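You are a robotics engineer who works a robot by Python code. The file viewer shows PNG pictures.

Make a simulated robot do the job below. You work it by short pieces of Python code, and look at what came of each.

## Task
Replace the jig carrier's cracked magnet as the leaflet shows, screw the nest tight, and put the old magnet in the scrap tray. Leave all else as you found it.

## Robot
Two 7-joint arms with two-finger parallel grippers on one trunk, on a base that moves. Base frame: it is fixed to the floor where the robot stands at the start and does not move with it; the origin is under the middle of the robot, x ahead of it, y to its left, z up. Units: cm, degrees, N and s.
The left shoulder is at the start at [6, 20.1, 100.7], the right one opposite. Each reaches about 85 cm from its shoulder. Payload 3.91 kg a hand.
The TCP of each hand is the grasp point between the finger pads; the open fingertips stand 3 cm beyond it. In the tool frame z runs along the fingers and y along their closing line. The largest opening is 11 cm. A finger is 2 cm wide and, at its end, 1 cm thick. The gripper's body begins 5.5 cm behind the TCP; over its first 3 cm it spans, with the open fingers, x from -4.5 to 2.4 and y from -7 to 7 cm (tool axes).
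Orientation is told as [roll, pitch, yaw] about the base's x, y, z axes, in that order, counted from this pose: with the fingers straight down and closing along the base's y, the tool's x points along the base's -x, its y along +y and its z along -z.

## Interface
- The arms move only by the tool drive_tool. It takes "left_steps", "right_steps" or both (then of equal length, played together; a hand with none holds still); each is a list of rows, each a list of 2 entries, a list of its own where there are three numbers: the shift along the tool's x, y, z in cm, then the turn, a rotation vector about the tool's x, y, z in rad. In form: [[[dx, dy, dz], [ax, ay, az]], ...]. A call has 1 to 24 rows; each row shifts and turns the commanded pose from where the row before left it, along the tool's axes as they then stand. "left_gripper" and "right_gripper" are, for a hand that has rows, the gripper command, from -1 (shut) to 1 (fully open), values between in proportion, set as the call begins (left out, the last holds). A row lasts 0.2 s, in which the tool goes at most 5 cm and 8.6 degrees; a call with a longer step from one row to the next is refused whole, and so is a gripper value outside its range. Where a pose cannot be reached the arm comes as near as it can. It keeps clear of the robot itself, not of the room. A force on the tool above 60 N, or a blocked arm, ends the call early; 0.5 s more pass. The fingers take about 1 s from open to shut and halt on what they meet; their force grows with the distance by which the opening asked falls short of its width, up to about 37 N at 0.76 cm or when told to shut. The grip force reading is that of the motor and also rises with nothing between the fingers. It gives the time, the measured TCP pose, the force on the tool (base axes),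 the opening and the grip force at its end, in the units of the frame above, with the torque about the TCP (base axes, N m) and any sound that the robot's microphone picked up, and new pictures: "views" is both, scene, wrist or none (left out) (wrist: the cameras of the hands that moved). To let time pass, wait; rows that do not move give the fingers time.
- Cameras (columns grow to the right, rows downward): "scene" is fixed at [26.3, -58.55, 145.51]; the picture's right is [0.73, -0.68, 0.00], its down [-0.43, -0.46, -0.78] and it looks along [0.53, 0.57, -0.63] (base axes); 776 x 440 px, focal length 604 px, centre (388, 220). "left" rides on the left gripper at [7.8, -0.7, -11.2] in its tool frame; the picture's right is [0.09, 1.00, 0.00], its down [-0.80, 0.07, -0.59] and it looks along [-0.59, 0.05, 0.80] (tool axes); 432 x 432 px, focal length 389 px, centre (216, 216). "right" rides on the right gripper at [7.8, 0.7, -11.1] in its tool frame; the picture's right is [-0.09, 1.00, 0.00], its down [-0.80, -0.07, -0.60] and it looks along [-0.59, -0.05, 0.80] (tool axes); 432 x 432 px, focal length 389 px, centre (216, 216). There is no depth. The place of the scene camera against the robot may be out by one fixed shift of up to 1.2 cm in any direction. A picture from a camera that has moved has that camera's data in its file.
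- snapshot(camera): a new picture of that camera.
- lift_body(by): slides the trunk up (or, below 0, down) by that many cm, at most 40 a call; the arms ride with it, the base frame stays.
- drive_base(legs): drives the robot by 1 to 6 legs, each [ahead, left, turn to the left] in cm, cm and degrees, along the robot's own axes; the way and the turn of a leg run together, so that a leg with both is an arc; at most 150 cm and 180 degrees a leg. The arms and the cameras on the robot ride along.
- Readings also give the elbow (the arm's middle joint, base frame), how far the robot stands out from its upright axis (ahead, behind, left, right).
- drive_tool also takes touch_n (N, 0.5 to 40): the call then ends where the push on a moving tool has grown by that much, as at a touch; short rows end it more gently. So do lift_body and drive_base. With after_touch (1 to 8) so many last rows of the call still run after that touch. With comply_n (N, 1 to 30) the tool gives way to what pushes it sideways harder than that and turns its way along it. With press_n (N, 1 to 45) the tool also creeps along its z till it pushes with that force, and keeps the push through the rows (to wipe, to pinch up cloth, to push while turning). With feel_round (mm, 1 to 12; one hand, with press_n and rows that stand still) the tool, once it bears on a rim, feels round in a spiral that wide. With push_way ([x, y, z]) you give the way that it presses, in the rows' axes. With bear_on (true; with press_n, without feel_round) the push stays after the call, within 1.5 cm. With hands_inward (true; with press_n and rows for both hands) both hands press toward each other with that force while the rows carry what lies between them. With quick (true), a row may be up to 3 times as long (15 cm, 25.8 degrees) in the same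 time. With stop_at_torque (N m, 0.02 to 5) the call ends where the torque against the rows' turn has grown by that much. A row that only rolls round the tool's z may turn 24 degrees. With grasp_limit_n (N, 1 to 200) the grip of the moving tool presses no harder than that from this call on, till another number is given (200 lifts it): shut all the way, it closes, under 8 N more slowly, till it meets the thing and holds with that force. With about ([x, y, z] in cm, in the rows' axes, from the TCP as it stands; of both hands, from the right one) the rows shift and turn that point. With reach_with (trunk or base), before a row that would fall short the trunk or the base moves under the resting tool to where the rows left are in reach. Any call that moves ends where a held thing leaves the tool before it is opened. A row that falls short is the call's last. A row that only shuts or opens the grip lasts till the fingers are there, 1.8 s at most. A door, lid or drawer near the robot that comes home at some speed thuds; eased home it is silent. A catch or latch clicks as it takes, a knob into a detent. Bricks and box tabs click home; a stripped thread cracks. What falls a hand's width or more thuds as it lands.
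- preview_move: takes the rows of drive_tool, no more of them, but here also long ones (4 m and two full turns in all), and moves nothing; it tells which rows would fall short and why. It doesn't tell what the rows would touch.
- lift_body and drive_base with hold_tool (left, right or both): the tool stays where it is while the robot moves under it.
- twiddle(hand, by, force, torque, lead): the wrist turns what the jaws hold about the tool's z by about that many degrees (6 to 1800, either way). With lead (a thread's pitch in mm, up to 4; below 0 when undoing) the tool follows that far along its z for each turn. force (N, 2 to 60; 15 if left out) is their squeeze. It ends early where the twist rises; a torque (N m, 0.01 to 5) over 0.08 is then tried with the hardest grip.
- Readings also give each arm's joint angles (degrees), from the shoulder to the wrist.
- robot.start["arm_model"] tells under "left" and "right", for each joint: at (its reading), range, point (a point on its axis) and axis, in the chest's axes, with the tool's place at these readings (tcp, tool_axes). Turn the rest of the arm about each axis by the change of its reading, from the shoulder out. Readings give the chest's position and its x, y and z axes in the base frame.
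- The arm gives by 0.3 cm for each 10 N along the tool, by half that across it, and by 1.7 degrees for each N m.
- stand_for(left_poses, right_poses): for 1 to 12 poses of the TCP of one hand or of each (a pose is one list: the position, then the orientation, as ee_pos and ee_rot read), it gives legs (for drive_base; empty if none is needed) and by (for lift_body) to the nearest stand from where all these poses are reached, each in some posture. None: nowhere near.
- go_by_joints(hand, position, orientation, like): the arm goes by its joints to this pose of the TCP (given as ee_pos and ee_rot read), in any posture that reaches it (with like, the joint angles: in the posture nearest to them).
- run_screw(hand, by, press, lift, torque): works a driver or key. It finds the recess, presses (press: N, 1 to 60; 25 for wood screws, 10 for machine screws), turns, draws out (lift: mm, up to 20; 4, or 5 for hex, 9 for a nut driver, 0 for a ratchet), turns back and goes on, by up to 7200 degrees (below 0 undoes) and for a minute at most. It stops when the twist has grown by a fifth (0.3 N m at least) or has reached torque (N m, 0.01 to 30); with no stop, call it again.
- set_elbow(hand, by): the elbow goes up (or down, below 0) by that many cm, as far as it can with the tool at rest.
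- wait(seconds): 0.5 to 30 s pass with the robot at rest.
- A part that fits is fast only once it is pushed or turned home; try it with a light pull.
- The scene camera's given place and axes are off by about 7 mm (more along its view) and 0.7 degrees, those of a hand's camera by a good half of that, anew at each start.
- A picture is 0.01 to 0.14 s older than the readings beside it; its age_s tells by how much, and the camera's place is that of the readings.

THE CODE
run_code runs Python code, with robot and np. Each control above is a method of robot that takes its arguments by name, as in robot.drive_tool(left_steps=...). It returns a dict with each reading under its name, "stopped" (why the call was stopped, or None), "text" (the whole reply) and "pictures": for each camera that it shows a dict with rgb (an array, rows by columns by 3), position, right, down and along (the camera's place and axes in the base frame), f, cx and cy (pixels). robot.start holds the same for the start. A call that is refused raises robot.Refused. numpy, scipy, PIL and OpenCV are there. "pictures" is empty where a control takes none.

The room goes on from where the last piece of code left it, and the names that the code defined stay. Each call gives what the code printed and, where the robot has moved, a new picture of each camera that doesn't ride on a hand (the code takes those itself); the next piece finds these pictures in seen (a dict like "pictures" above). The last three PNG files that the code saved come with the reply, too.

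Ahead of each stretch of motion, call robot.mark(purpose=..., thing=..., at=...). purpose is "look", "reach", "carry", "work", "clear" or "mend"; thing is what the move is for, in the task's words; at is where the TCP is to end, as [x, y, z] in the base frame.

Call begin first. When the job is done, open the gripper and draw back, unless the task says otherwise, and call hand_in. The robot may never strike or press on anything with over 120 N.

Request:
begin()

```text
The code runs in /workdir/runs/start0.
t: 0.0
left_ee_pos: [50.85, 7.72, 102.34]
left_ee_rot: [0.0, 0.0, 0.0]
left_force: [1.1, -0.2, -0.1]
left_torque: [-0.04, 0.02, 0.0]
left_finger_gap: 11.0
left_grip_force: 0.0
left_joint angles: [-25.2, 35.1, -3.1, 75.6, -17.1, 77.9, 27.5]
left_elbow: [23.51, 22.05, 129.54]
right_ee_pos: [35.21, -27.42, 102.14]
right_ee_rot: [0.0, 0.1, 0.0]
right_force: [0.1, -0.1, -0.4]
right_torque: [-0.02, -0.03, -0.01]
right_finger_gap: 11.01
right_grip_force: 0.0
right_joint angles: [0.1, -0.6, 1.6, 110.5, -21.1, 71.9, 8.4]
right_elbow: [5.64, -31.93, 132.63]
trunk travel left (down, up): [-45.1, 13.9]
robot x, y, heading: [0.09, -0.14, -0.0]
stands out: [55.9, 28.7, 29.4, 38.2]
chest position: [0.15, -0.05, 100.58]
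chest axes: [[1.0, 0.0, -0.0016], [0.0, 1.0, 0.0005], [0.0016, -0.0005, 1.0]]
at 0 s; pictures: scene
```

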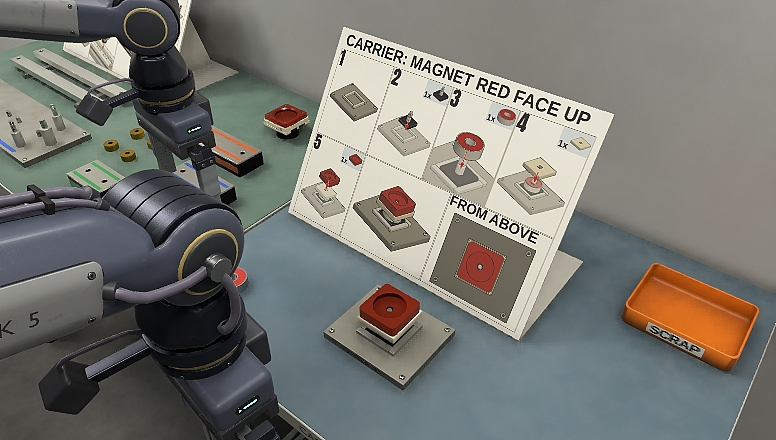

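```python
from PIL import Image
import json
print({k:v for k,v in robot.start.items() if k not in('pictures','text')})
def save(p,name,box=None,s=1):
    im=Image.fromarray(np.asarray(p['rgb']).astype('uint8'))
    if box: im=im.crop(box)
    if s!=1: im=im.resize((int(im.width*s),int(im.height*s)),Image.LANCZOS)
    im.save(name)
sc=robot.snapshot(camera='scene')['pictures']['scene']
L=robot.snapshot(camera='left')['pictures']['left']
R=robot.snapshot(camera='right')['pictures']['right']
print({k:v for k,v in sc.items() if k!='rgb'})
save(sc,'a.png',(280,15,630,350),4)
save(L,'l.png',s=2);save(R,'r.png',s=2)
```

```text
{'stopped': None, 't': 0.0, 'left_ee_pos': [50.85, 7.72, 102.34], 'left_ee_rot': [0.0, 0.0, 0.0], 'left_force': [1.1, -0.2, -0.1], 'left_torque': [-0.04, 0.02, 0.0], 'left_finger_gap': 11.0, 'left_grip_force': 0.0, 'left_joint angles': [-25.2, 35.1, -3.1, 75.6, -17.1, 77.9, 27.5], 'left_elbow': [23.51, 22.05, 129.54], 'right_ee_pos': [35.21, -27.42, 102.14], 'right_ee_rot': [0.0, 0.1, 0.0], 'right_force': [0.1, -0.1, -0.4], 'right_torque': [-0.02, -0.03, -0.01], 'right_finger_gap': 11.01, 'right_grip_force': 0.0, 'right_joint angles': [0.1, -0.6, 1.6, 110.5, -21.1, 71.9, 8.4], 'right_elbow': [5.64, -31.93, 132.63], 'trunk travel left (down, up)': [-45.1, 13.9], 'robot x, y, heading': [0.09, -0.14, -0.0], 'stands out': [55.9, 28.7, 29.4, 38.2], 'chest position': [0.15, -0.05, 100.58], 'chest axes': [[1.0, 0.0, -0.0016], [0.0, 1.0, 0.0005], [0.0016, -0.0005, 1.0]], 'arm_model': {'left': {'at': [-25.24, 35.05, -3.09, 75.57, -17.09, 77.86, 27.45], 'range': [[-129.0, 129.0], [-84.0, 118.0], [-147.0, 147.0], [2.0, 152.0], [-164.0, 164.0], [-115.0, 115.0], [-172.0, 172.0]], 'point': [[5.86, 14.67, -15.09], [5.84, 20.19, 0.02], [11.09, 20.71, 8.68], [23.35, 21.92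, 28.88], [32.02, 17.42, 26.8], [50.44, 7.86, 22.39], [50.45, 7.85, 15.39]], 'axis': [[-0.0015, 0.3434, 0.9392], [0.4269, 0.8495, -0.3099], [-0.5181, -0.0511, -0.8538], [0.3864, 0.8766, -0.2869], [-0.8681, 0.4507, 0.2079], [0.4609, 0.8875, 0.0006], [-0.0023, 0.0006, 1.0]], 'slides': [False, False, False, False, False, False, False], 'tcp': [50.48, 7.85, 1.89], 'tool_axes': [[-1.0, -0.0001, -0.0023], [-0.0001, 1.0, -0.0006], [0.0023, -0.0006, -1.0]]}, 'right': {'at': [0.11, -0.64, 1.63, 110.48, -21.12, 71.89, 8.45], 'range': [[-129.0, 129.0], [-84.0, 118.0], [-147.0, 147.0], [2.0, 152.0], [-164.0, 164.0], [-115.0, 115.0], [-172.0, 172.0]], 'point': [[5.86, -14.58, -15.08], [5.84, -20.09, 0.04], [5.71, -23.56, 9.57], [5.41, -31.66, 31.8], [14.8, -30.27, 28.71], [34.77, -27.31, 22.16], [34.78, -27.31, 15.16]], 'axis': [[0.0015, 0.3424, -0.9396], [0.0014, 0.9395, 0.3424], [-0.0126, -0.3424, 0.9395], [-0.0271, 0.9393, 0.342], [0.9408, 0.1395, -0.3088], [-0.147, 0.9891, -0.0008], [0.0023, -0.0005, -1.0]], 'slides': [False, False, False, False, False, False, False], 'tcp': [34.81, -27.32, 1.66], 'tool_axes': [[-1.0, -0.0001, -0.0023], [-0.0001, 1.0, -0.0005], [0.0023, -0.0005, -1.0]]}}}
{'position': array([ 26.3 , -58.55, 145.51]), 'right': array([ 0.731 , -0.6824,  0.    ]), 'down': array([-0.43  , -0.4606, -0.7765]), 'along': array([ 0.5298,  0.5676, -0.6301]), 'f': 604.4, 'cx': 388.0, 'cy': 220.0, 'age_s': 0.032}
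at 0 s; pictures: a.png, l.png, r.png
```

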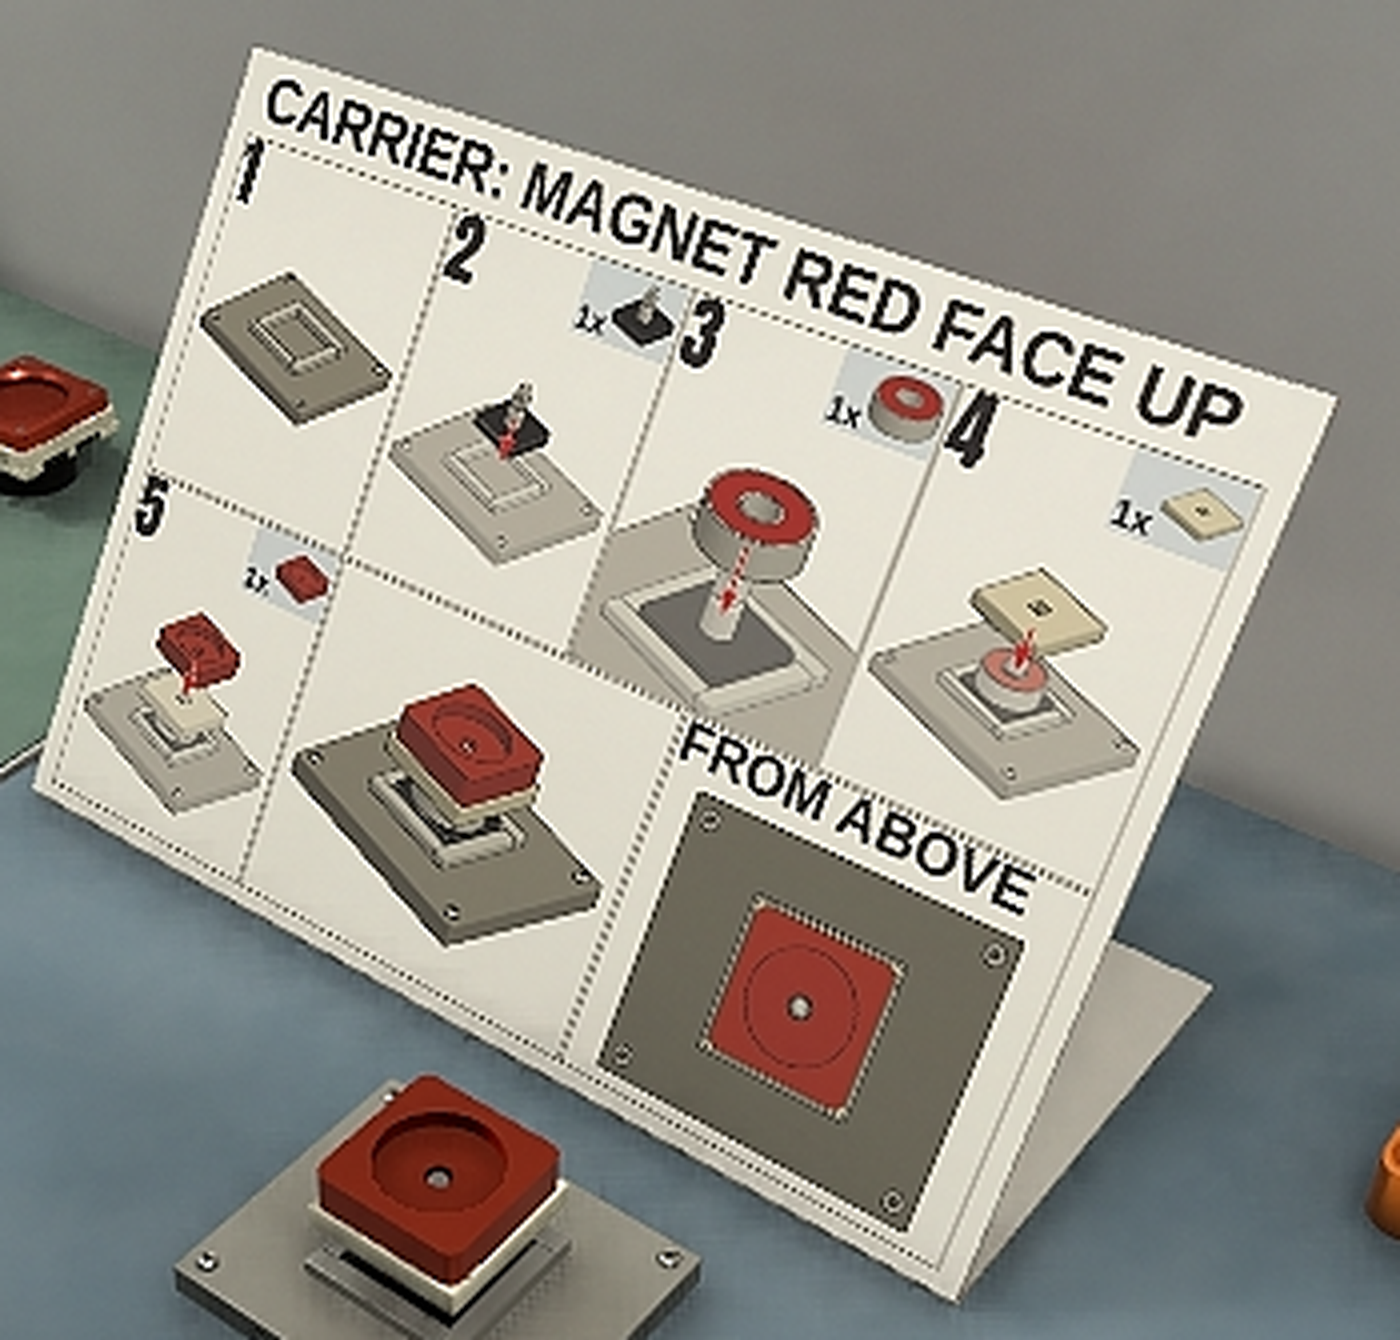

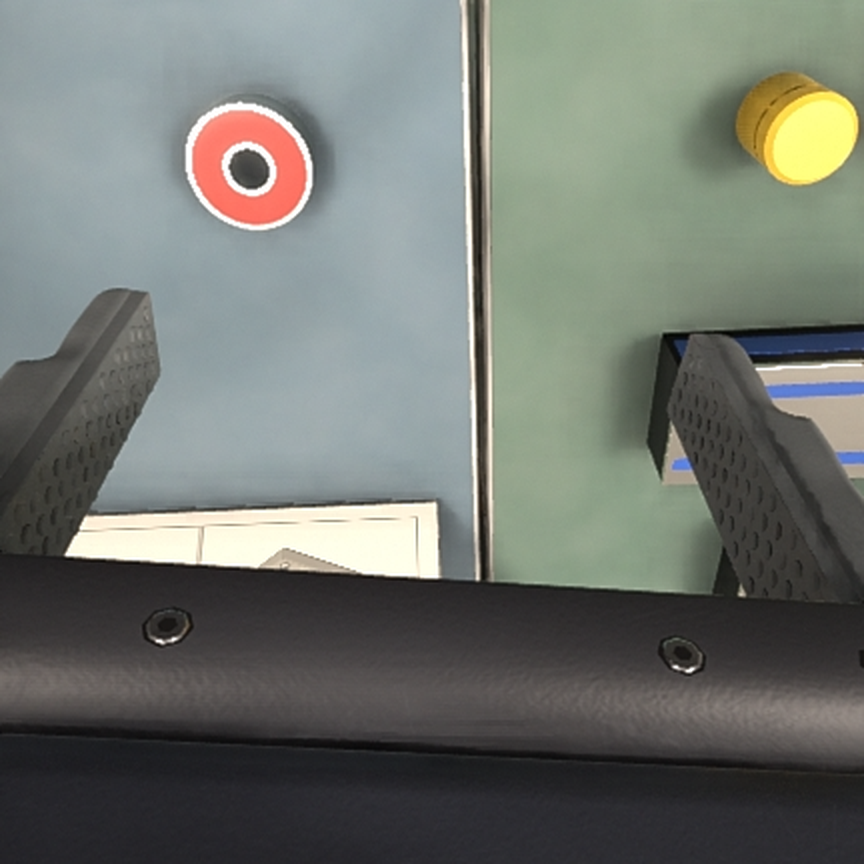

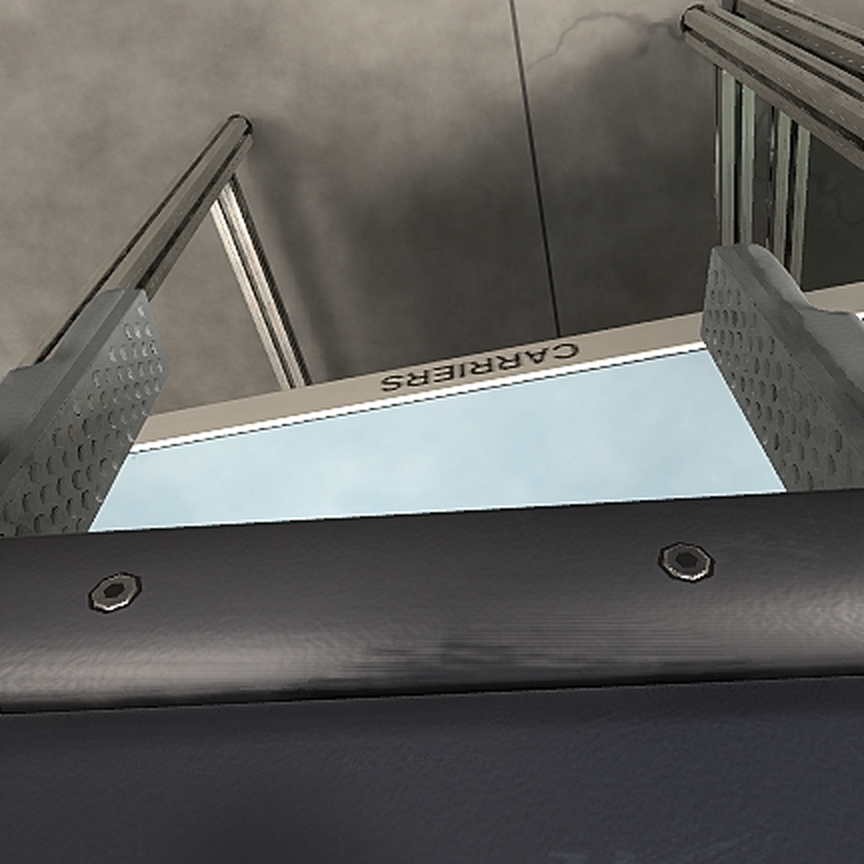

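```python
def avg(cam,n=8):
    ps=[robot.snapshot(camera=cam)['pictures'][cam] for _ in range(n)]
    p=dict(ps[-1]); p['rgb']=np.mean([np.asarray(q['rgb'],float) for q in ps],0).round().clip(0,255).astype('uint8'); return p
sc=avg('scene');L=avg('left');R=avg('right')
sc0,L0,R0=sc,L,R
save(sc,'a.png',(310,270,470,400),8)
save(sc,'b.png',(0,0,330,330),4)
save(sc,'c.png',(590,230,776,400),6)
print({k:v for k,v in L.items() if k!='rgb'})
print({k:v for k,v in R.items() if k!='rgb'})
```

```text
{'position': array([ 43.1 ,   6.99, 113.34]), 'right': array([-8.650e-02,  9.962e-01,  3.000e-04]), 'down': array([0.8007, 0.0693, 0.5951]), 'along': array([ 0.5929,  0.0517, -0.8036]), 'f': 388.9, 'cx': 216.0, 'cy': 216.0, 'age_s': 0.041}
{'position': array([ 27.31, -26.83, 113.44]), 'right': array([ 0.0871,  0.9962, -0.0012]), 'down': array([ 0.8013, -0.0693,  0.5942]), 'along': array([ 0.5918, -0.0527, -0.8044]), 'f': 388.9, 'cx': 216.0, 'cy': 216.0, 'age_s': 0.032}
at 0 s; pictures: a.png, b.png, c.png
```

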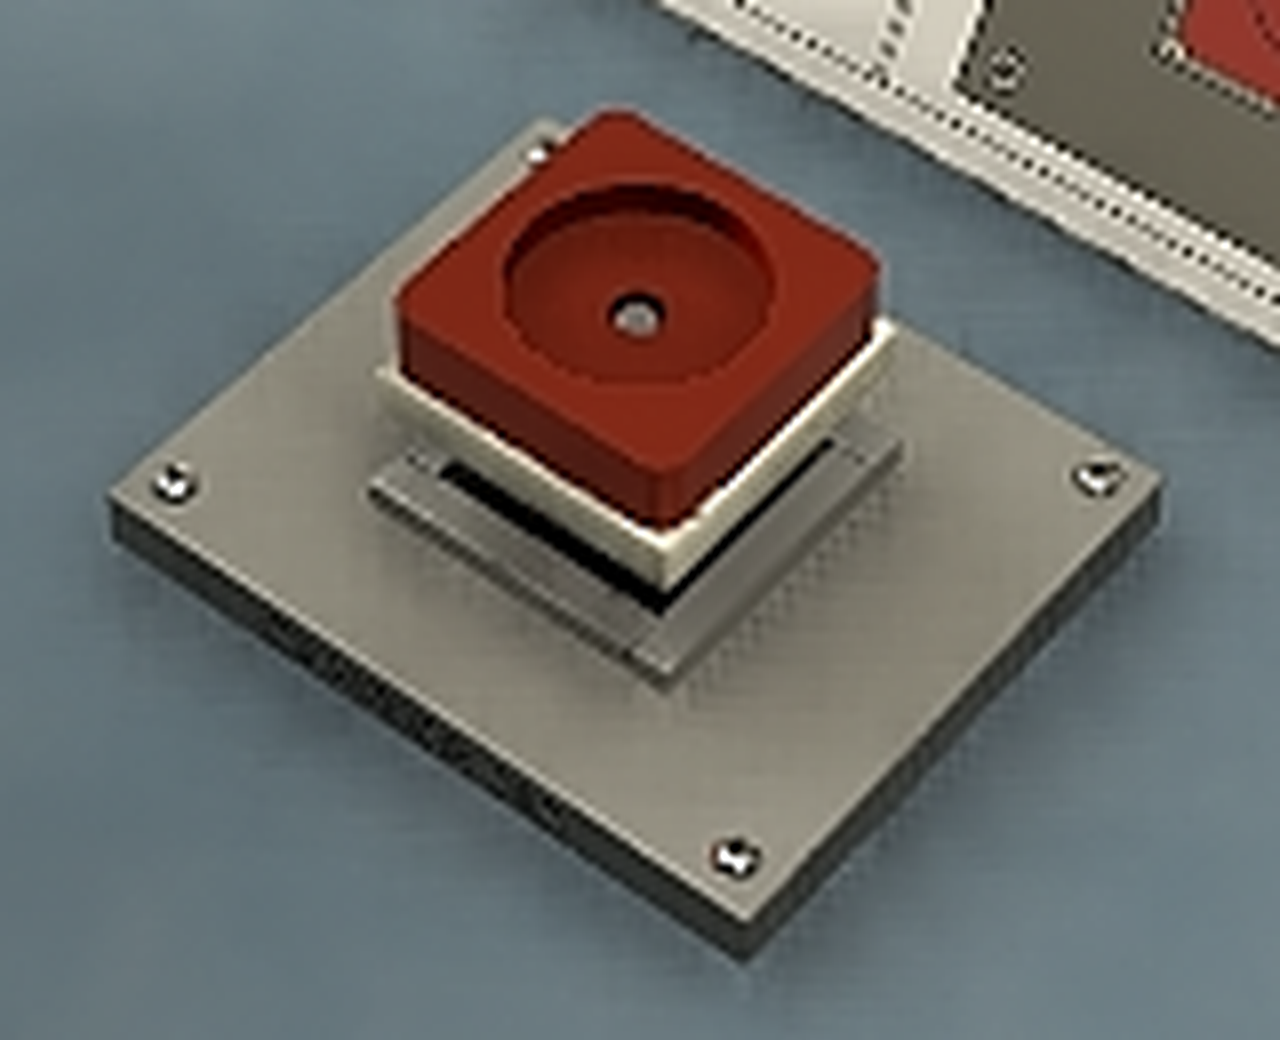

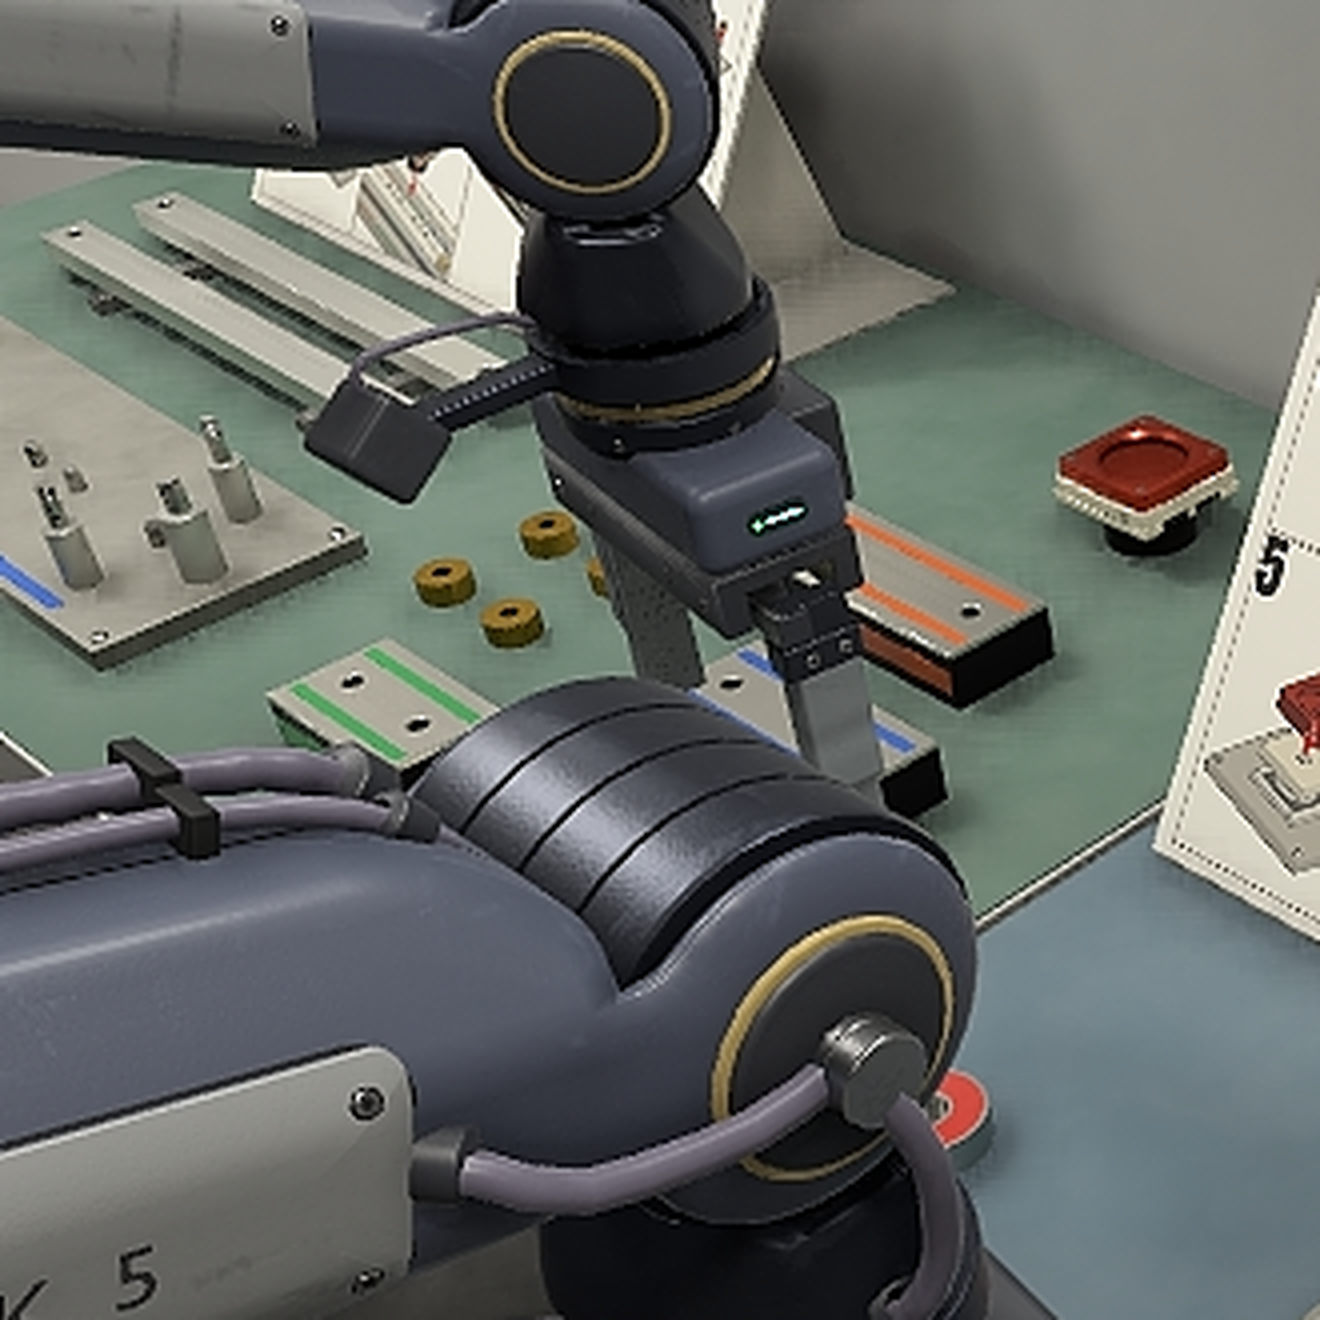

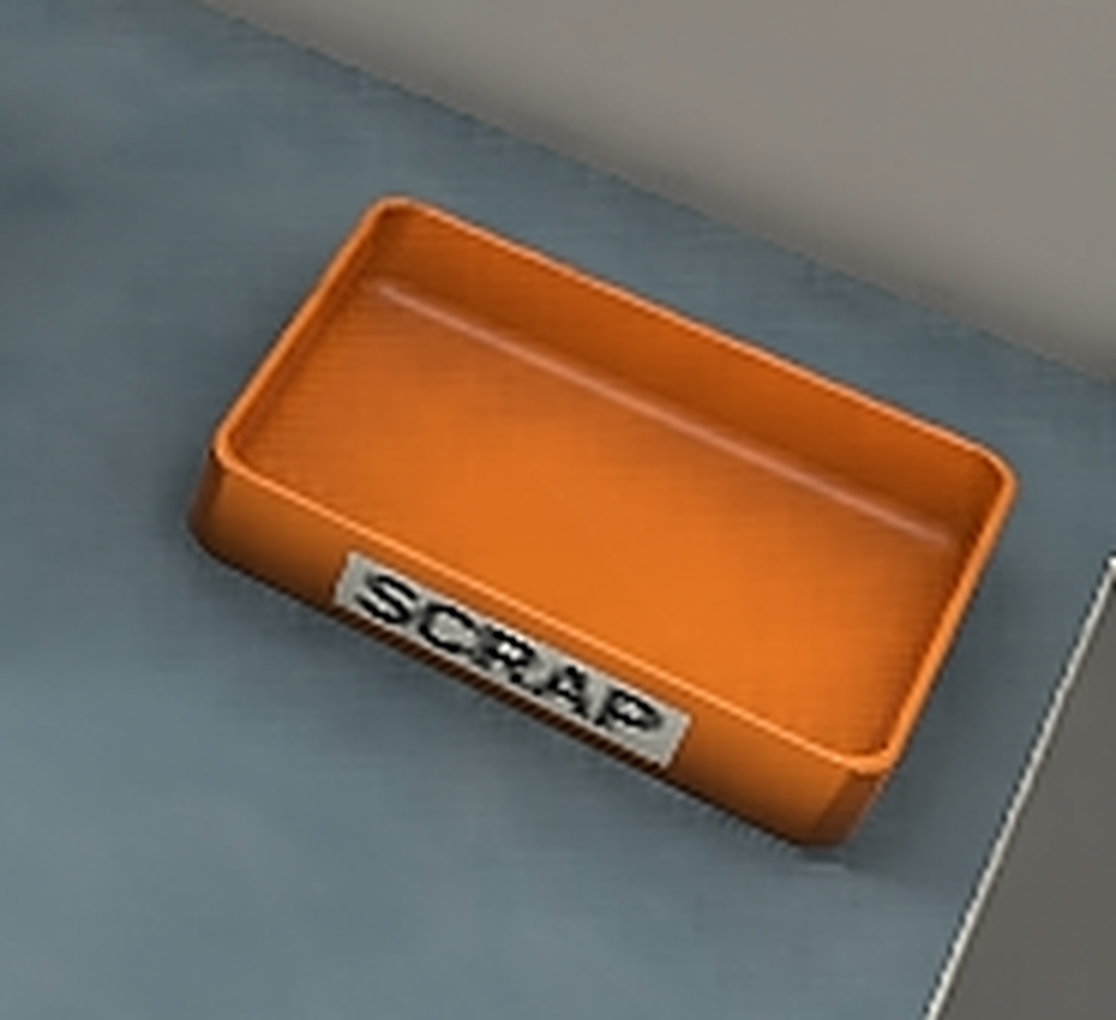

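```python
def ray(p,u,v):
    d=np.array(p['along'])+np.array(p['right'])*(u-p['cx'])/p['f']+np.array(p['down'])*(v-p['cy'])/p['f']
    return np.array(p['position'],float),d/np.linalg.norm(d)
def onz(p,u,v,z):
    o,d=ray(p,u,v); return o+d*(z-o[2])/d[2]
def proj(p,X):
    d=np.asarray(X,float)-np.array(p['position']); z=d@np.array(p['along'])
    return np.stack([p['cx']+p['f']*(d@np.array(p['right']))/z,p['cy']+p['f']*(d@np.array(p['down']))/z],-1)
def tri(*obs):
    A=np.zeros((3,3));b=np.zeros(3);rs=[]
    for p,u,v in obs:
        o,d=ray(p,u,v);M=np.eye(3)-np.outer(d,d);A+=M;b+=M@o;rs.append((o,M))
    X=np.linalg.solve(A,b); return X,[np.linalg.norm(M@(X-o)) for o,M in rs]
np.set_printoptions(precision=2,suppress=True)
X,e=tri((sc,233.3,277),(L,124.7,84));print(X,e)
for z in (X[2]-1.5,):
    for nm,u,v in [('plateL',110,545),('plateF',745,965),('plateR',1162,520)]:
        print(nm,onz(sc,310+u/8,270+v/8,z))
    for nm,u,v in [('t1',190,535),('t2',830,850)]:
        print(nm,onz(sc,590+u/6,230+v/6,z))
    print('leaf',onz(sc,289,212,z),onz(sc,520,340,z),onz(sc,583,262,z), onz(L,219,250.5,z))
    print('edge',onz(sc,280,404,z),onz(sc,322,438,z),onz(R,67,225,z),onz(R,352,173,z))
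print(tri((sc,289,212),(L,219,250.5)))
print([onz(L,u/2,v/2,X[2]) for u,v in [(185,160),(314,175),(240,100),(260,231),(222,167),(276,170)]])
save(L,'l.png',(70,30,180,140),8)
save(sc,'a.png',(380,90,600,240),6)
save(sc,'b.png',(290,130,450,270),8)
```

```text
[52.38  1.29 85.34] [np.float64(0.2142619791146126), np.float64(0.2142619791146217)]
plateL [ 55.33 -15.16  83.84]
plateF [ 57.28 -28.02  83.84]
plateR [ 68.27 -26.52  83.84]
t1 [ 86.7  -39.97  83.84]
t2 [ 88.61 -53.48  83.84]
leaf [67.67  9.65 83.84] [ 73.8  -32.83  83.84] [ 92.63 -30.11  83.84] [69.16  9.57 83.84]
edge [ 45.39 -19.45  83.84] [ 46.28 -26.3   83.84] [ 48.92 -43.16  83.84] [ 45.46 -16.52  83.84]
(array([67.86,  9.39, 84.51]), [np.float64(0.5416966596438048), np.float64(0.5416966596438133)])
[array([52.52, -1.01, 85.34]), array([52.66,  3.57, 85.34]), array([50.31,  1.07, 85.34]), array([54.95,  1.54, 85.34]), array([52.66,  0.29, 85.34]), array([52.6 ,  2.21, 85.34])]
at 0 s; pictures: l.png, a.png, b.png
```

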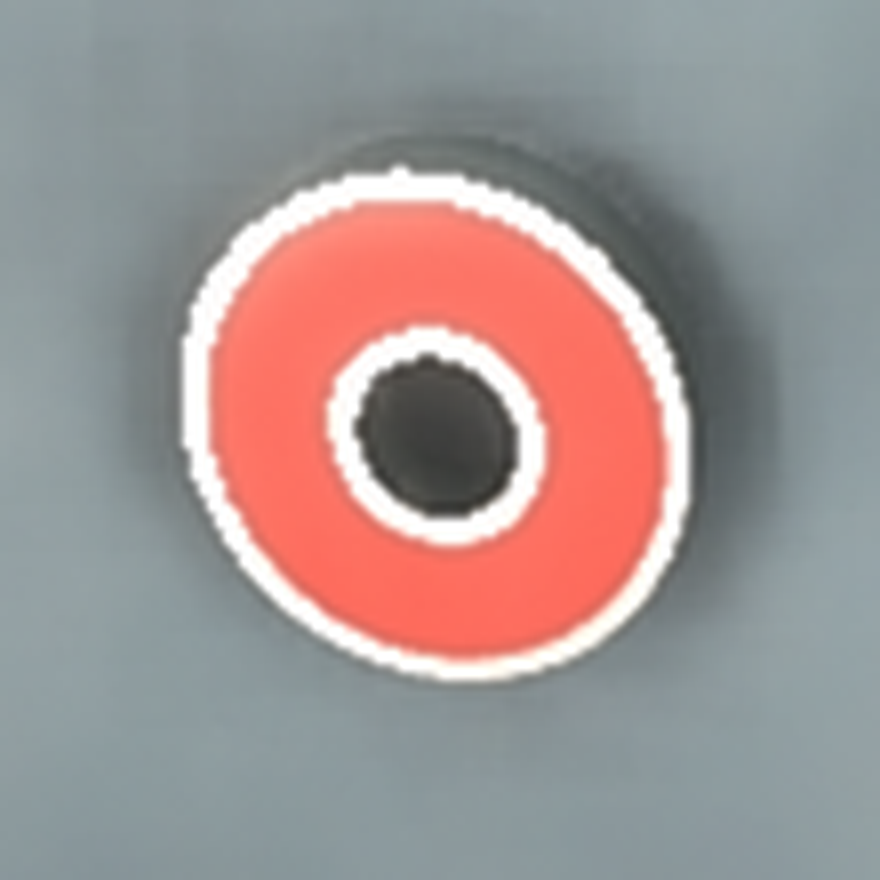

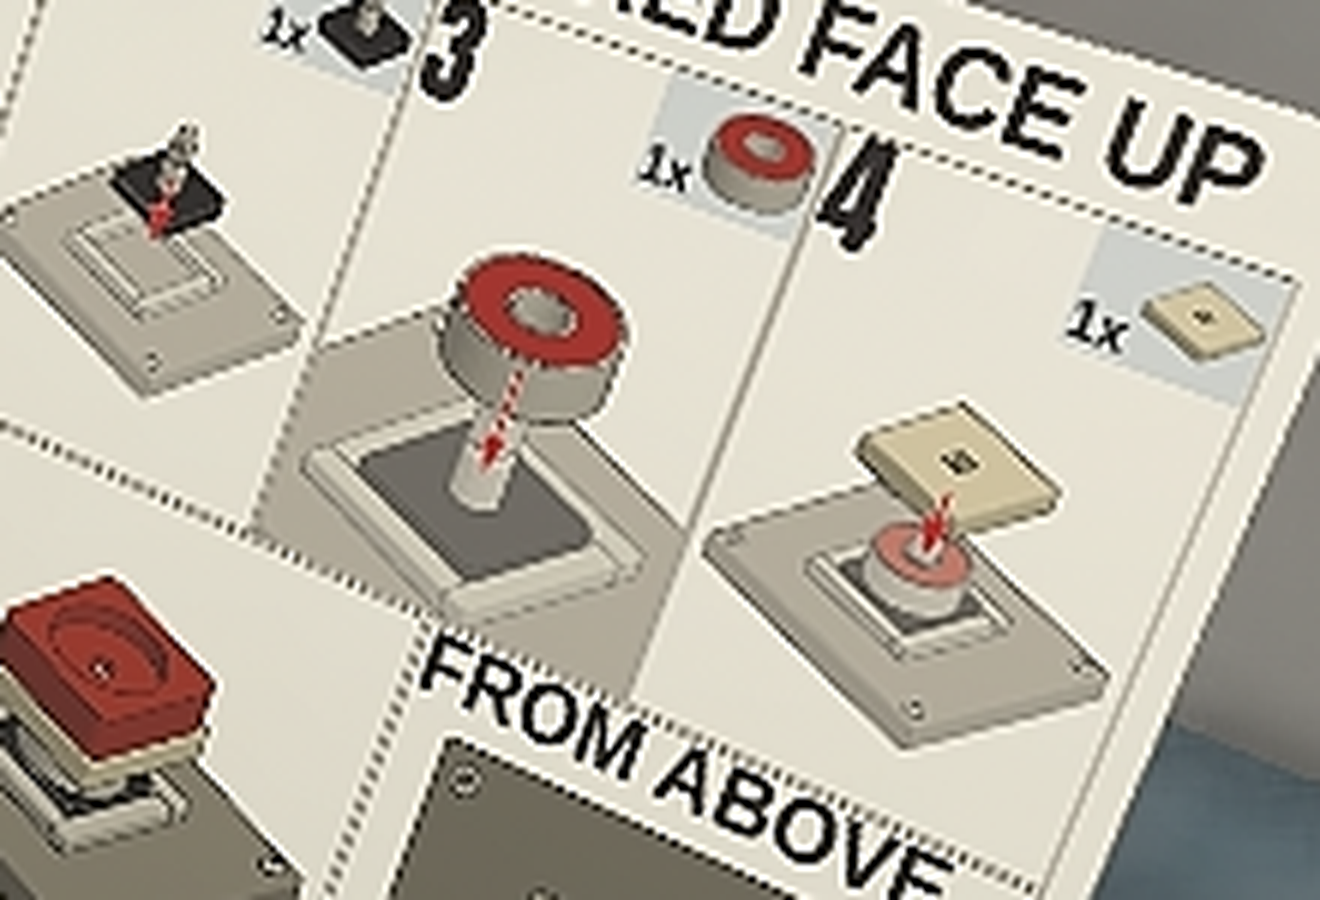

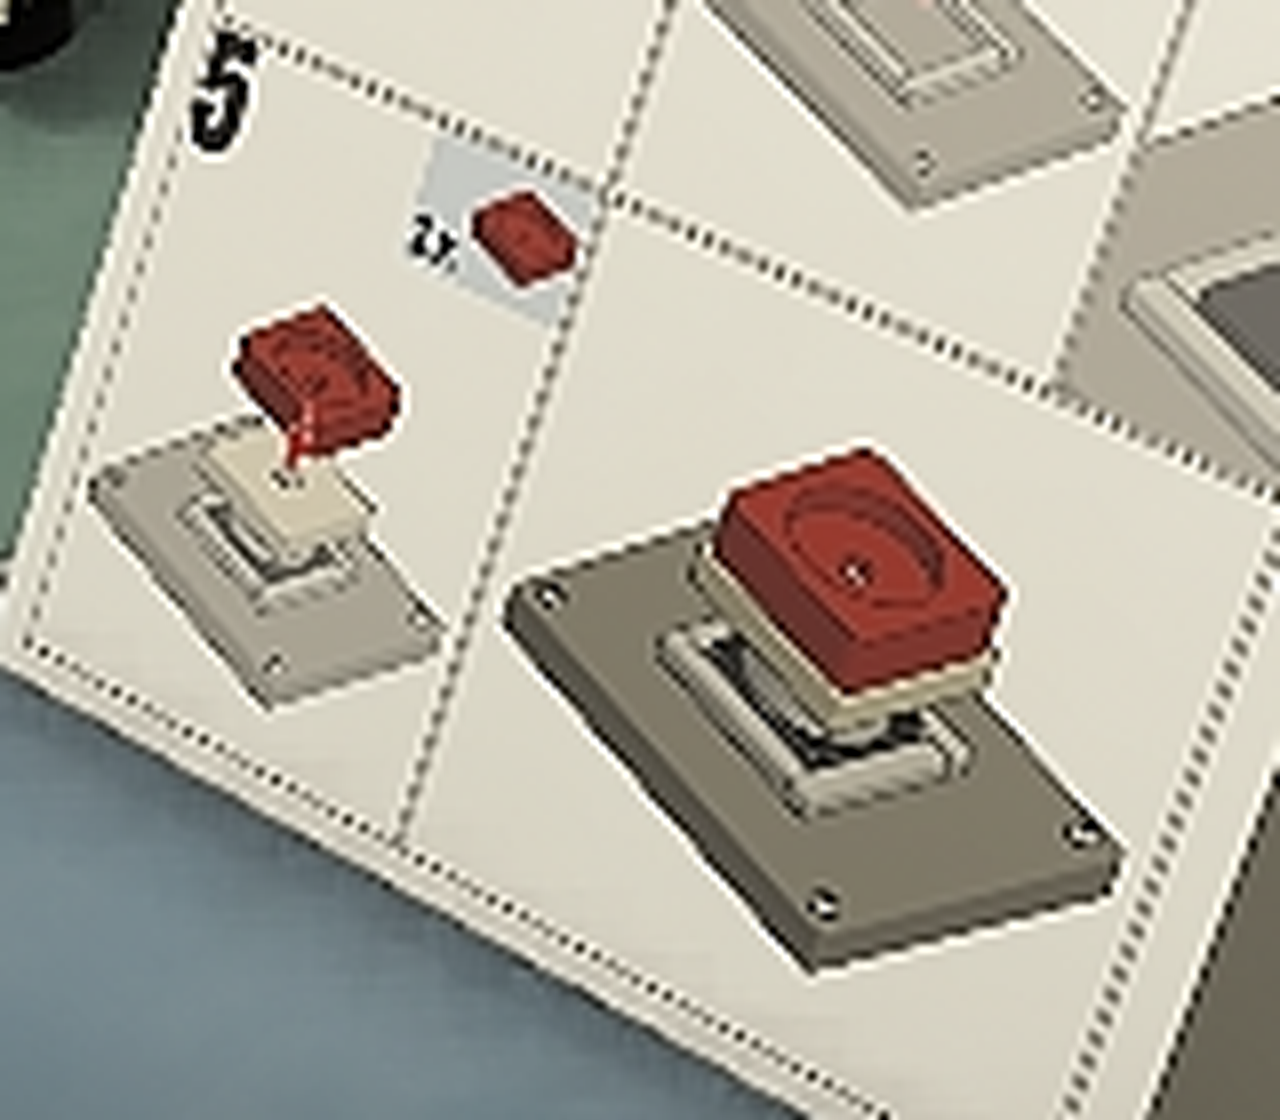

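```python
from scipy.optimize import least_squares
from scipy.spatial.transform import Rotation as Rot
zt=83.7
c8=lambda u,v:np.array([310+u/8,270+v/8])
def rz(a):
    a=np.radians(a);return np.array([[np.cos(a),-np.sin(a),0],[np.sin(a),np.cos(a),0],[0,0,1]])
def res(q):
    x,y,a,w,d,h,pw,pz,pz0,nz,fw,fz,rz_=q
    P=lambda i,j,k:np.array([x,y,zt])+rz(a)@np.array([i,j,k])
    ob=[(P(-d,w,h),(106,495)),(P(-d,-w,h),(745,920)),(P(d,-w,h),(1165,478)),(P(d,w,h),(545,116)),(P(-d,-w,0),(745,966)),(P(-d,w,0),(112,542)),(P(d,-w,0),(1160,520)),
        (P(-pw,pw,pz),(376,372)),(P(-pw,-pw,pz),(665,548)),(P(pw,-pw,pz),(897,326)),(P(-pw,-pw,pz0),(665,592)),(P(0,0,nz),(639,281)),
        (P(-fw,fw,fz),(362,487)),(P(-fw,-fw,fz),(665,678)),(P(fw,-fw,fz),(905,440)),(P(0,0,rz_),(637,314))]
    return np.concatenate([proj(sc,X)-c8(*u) for X,u in ob])
s=least_squares(res,[62,-21,8,6.5,5.5,1,3,4,3,6,3,1.5,5]);print(s.x,np.abs(s.fun).max())
print('legs',onz(R,120,62,0),onz(R,347,10,0),onz(R,367,2,0))
for h in (2.5,3,3.5):
  print(h,[onz(sc,590+u/6,230+v/6,zt+h) for u,v in [(208,455),(880,780),(1025,470),(390,190)]])
# leaflet top corners: plane through bottom edge
for (u,v),b in [((343,27),onz(sc,289,212,zt)),((614,114),onz(sc,520,340,zt))]:
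    o,d=ray(sc,u,v); n=rz(8)@np.array([0,1,0]); print('leaf top',o+d*((b-o)@n)/(d@n),b)
for tilt in (0,-15,-25):
    r=robot.stand_for(left_poses=[[61.8,-21,91,0,0,8],[52.5,1.3,87,0,0,8],[61.8,-21,100,0,0,8]],right_poses=[[61.8,-21,89,0,tilt,8],[91,-46,88,0,tilt,0]])
    print(tilt,r['text'])
```

```text
[ 61.9  -20.71   8.06   6.55   5.55   1.11   2.92   4.41   3.44   5.94
   3.11   1.68   5.19] 0.45054222858721005
legs [ 54.92 -56.43   0.  ] [47.24  5.55  0.  ] [45.82 10.48  0.  ]
2.5 [array([ 86.78, -39.73,  86.2 ]), array([ 88.68, -53.63,  86.2 ]), array([ 99.51, -52.22,  86.2 ]), array([ 97.71, -38.22,  86.2 ])]
3 [array([ 86.27, -39.88,  86.7 ]), array([ 88.15, -53.67,  86.7 ]), array([ 98.9 , -52.28,  86.7 ]), array([ 97.11, -38.39,  86.7 ])]
3.5 [array([ 85.76, -40.04,  87.2 ]), array([ 87.63, -53.71,  87.2 ]), array([ 98.28, -52.33,  87.2 ]), array([ 96.5 , -38.56,  87.2 ])]
leaf top [ 82.69  11.91 110.34] [67.76  9.81 83.7 ]
leaf top [ 88.48 -30.72 110.56] [ 73.91 -32.77  83.7 ]
0 legs: [[30.0, -30.0, 0.0], [0.0, 0.0, 15.0]]
by: -10.0
-15 legs: [[30.0, -30.0, 0.0]]
by: -10.0
-25 legs: [[30.0, -30.0, 0.0]]
by: -10.0
at 0 s; pictures: scene
```

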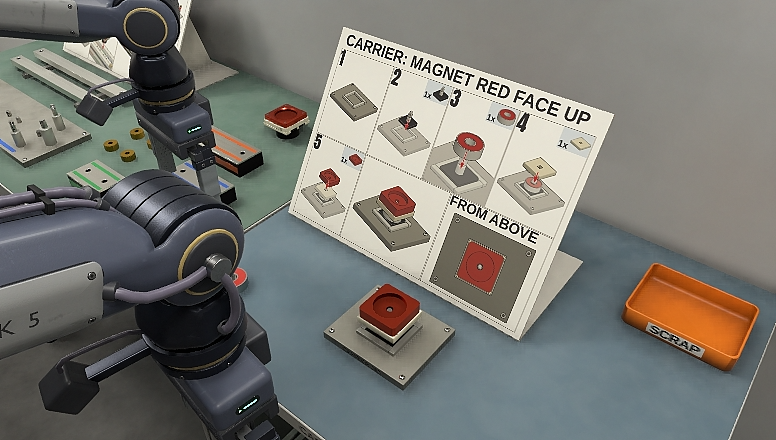

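```python
robot.mark(purpose='reach',thing='jig carrier',at=[62.3,-7.2,102.3])
r=robot.drive_base(legs=[[11.4,-22.7,8]]);last=r
print(r['text'])
L1=avg('left');R1=avg('right')
save(L1,'l.png',s=2);save(R1,'r.png',s=2)
```

```text
t: 2.1
left_ee_pos: [62.25, -7.28, 102.4]
left_ee_rot: [0.1, 0.1, 8.0]
left_force: [-0.8, 0.2, 0.0]
left_torque: [0.0, 0.0, 0.0]
left_finger_gap: 11.0
left_grip_force: 0.1
left_joint angles: [-25.3, 35.1, -3.1, 75.5, -17.1, 77.9, 27.5]
left_elbow: [33.47, 2.95, 129.49]
right_ee_pos: [51.58, -44.12, 102.11]
right_ee_rot: [0.1, 0.0, 7.8]
right_force: [-0.4, -1.0, -0.7]
right_torque: [0.06, 0.02, 0.0]
right_finger_gap: 11.01
right_grip_force: 0.1
right_joint angles: [0.1, -0.6, 1.6, 110.4, -21.1, 72.0, 8.4]
right_elbow: [23.03, -52.27, 132.49]
trunk travel left (down, up): [-45.1, 13.9]
robot x, y, heading: [12.71, -21.69, 8.2]
stands out: [55.9, 28.7, 29.4, 38.3]
chest position: [13.21, -21.88, 100.67]
chest axes: [[0.9905, 0.1377, -0.0018], [-0.1377, 0.9905, 0.0008], [0.0019, -0.0005, 1.0]]
at 2 s; pictures: scene, l.png, r.png
```

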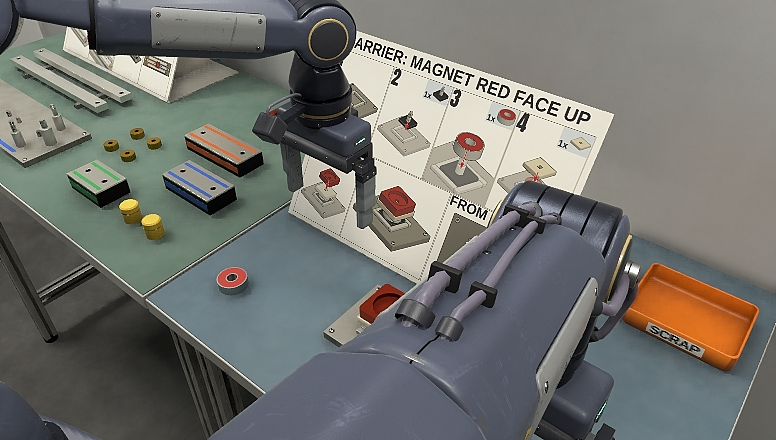

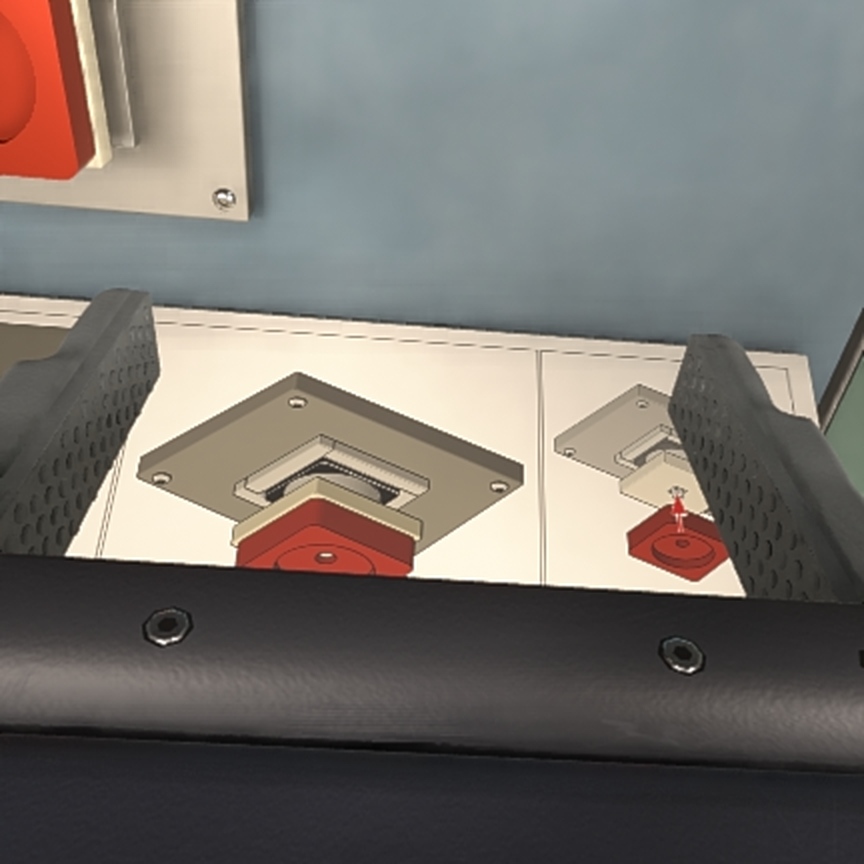

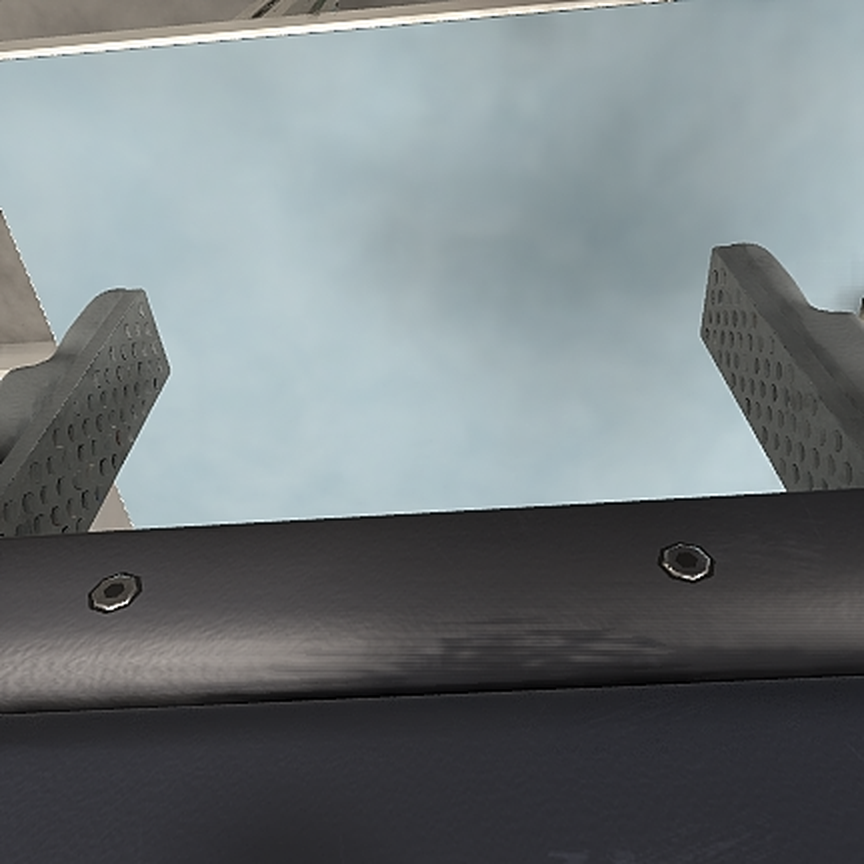

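```python
from scipy.interpolate import PchipInterpolator
from scipy.spatial.transform import Slerp
R0t=np.diag([-1.,1,-1])
def rotm(e): return Rot.from_euler('xyz',e,degrees=True).as_matrix()@R0t
def pose(h,r=None):
    r=r or last; return np.array(r[h+'_ee_pos'],float),np.array(r[h+'_ee_rot'],float)
def path(h,wps,n=None,vmax=3.6,amax=6.5,start=None):
    p0,e0=start if start is not None else pose(h)
    W=np.array([np.r_[p0,e0]]+[np.r_[w[0],w[1]] for w in wps],float)
    d=np.maximum(np.linalg.norm(np.diff(W[:,:3],axis=0),axis=1)/vmax,np.linalg.norm(np.diff(W[:,3:],axis=0),axis=1)/amax)
    d=np.array([max(x,1e-3)*(w[2] if len(w)>2 else 1) for x,w in zip(d,wps)])
    s=np.r_[0,np.cumsum(d)]
    if n is None: n=int(min(24,max(2,np.ceil(s[-1]*1.3)+1)))
    w=np.minimum(1,np.minimum(np.arange(n)+1,n-np.arange(n))/2.5); t=np.r_[0,np.cumsum(w)]/w.sum()*s[-1]
    return PchipInterpolator(s,W)(np.clip(t,0,s[-1]))
def rows(Q):
    out=[]
    for a,b in zip(Q[:-1],Q[1:]):
        A=rotm(a[3:]);B=rotm(b[3:])
        out.append([(A.T@(b[:3]-a[:3])).round(4).tolist(),Rot.from_matrix(A.T@B).as_rotvec().round(5).tolist()])
    return out
Z=[[0,0,0],[0,0,0]]
def show(r,hs=('left','right')):
    print('t',r['t'],'stopped',r['stopped'])
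    for h in hs: print(h,r[h+'_ee_pos'],r[h+'_ee_rot'],'F',r[h+'_force'],'T',r[h+'_torque'],'gap',r[h+'_finger_gap'],'grip',r[h+'_grip_force'],'q',r[h+'_joint angles'])
    std=('t:','left_','right_','trunk','robot x','stands','chest')
    for l in r['text'].split('\n'):
        if not l.startswith(std) or 'mean' in l: print('  >',l)
def drive(**k):
    global last
    last=robot.drive_tool(**k); show(last,[h for h in('left','right') if h+'_steps' in k]); return last
def tool2w(h,v,r=None):
    p,e=pose(h,r); return p+np.asarray(v,float)@rotm(e).T
for h,P in(('left',L1),('right',R1)):
    print(h,2*proj(P,tool2w(h,[[1,-5.5,3],[-1,-5.5,3],[1,5.5,3],[-1,5.5,3]])))
sc1=avg('scene')
print('corner',tri((sc0,310+545/8,270+116/8),(L1,124.3,110)),'screw',tri((sc0,310+542/8,270+155/8),(L1,112,99.3)))
QL=path('left',[([61.9,-20.7,97.5],[0,0,8])],n=10);QR=path('right',[([44.5,-28.5,98],[0,-25,24])],n=10)
print(robot.preview_move(left_steps=rows(QL),right_steps=rows(QR))['text'])
M=rotm([0,-25,24]);pp=np.array([44.5,-28.5,98])
print(proj(sc0,pp+np.array([[-4.5,-7,-5.5],[-4.5,-7,-11],[0,-6.5,3],[-5,-5,-20.5]])@M.T))
QT=path('right',[([61,-21,89],[0,-25,24]),([90,-46,88],[0,-25,-4])],n=24)
print(robot.preview_move(right_steps=rows(QT))['text'])
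save(sc1,'a.png',(200,250,270,310),12)
save(L1,'l.png',(0,120,120,290),6)
```

```text
left [[147.09 259.66]
 [159.67 349.16]
 [704.3  303.7 ]
 [677.09 387.05]]
right [[161.69 308.31]
 [188.03 390.02]
 [707.95 266.69]
 [696.13 354.18]]
corner (array([ 66.99, -13.17,  84.45]), [np.float64(0.2269537937568476), np.float64(0.2269537937568575)]) screw (array([ 66.16, -14.08,  84.76]), [np.float64(0.2851457800135812), np.float64(0.28514578001357416)])
every row is in reach
[[387.15 344.35]
 [375.3  324.46]
 [380.38 412.01]
 [322.96 263.  ]]
every row is in reach
at 2 s; pictures: scene, a.png, l.png
```

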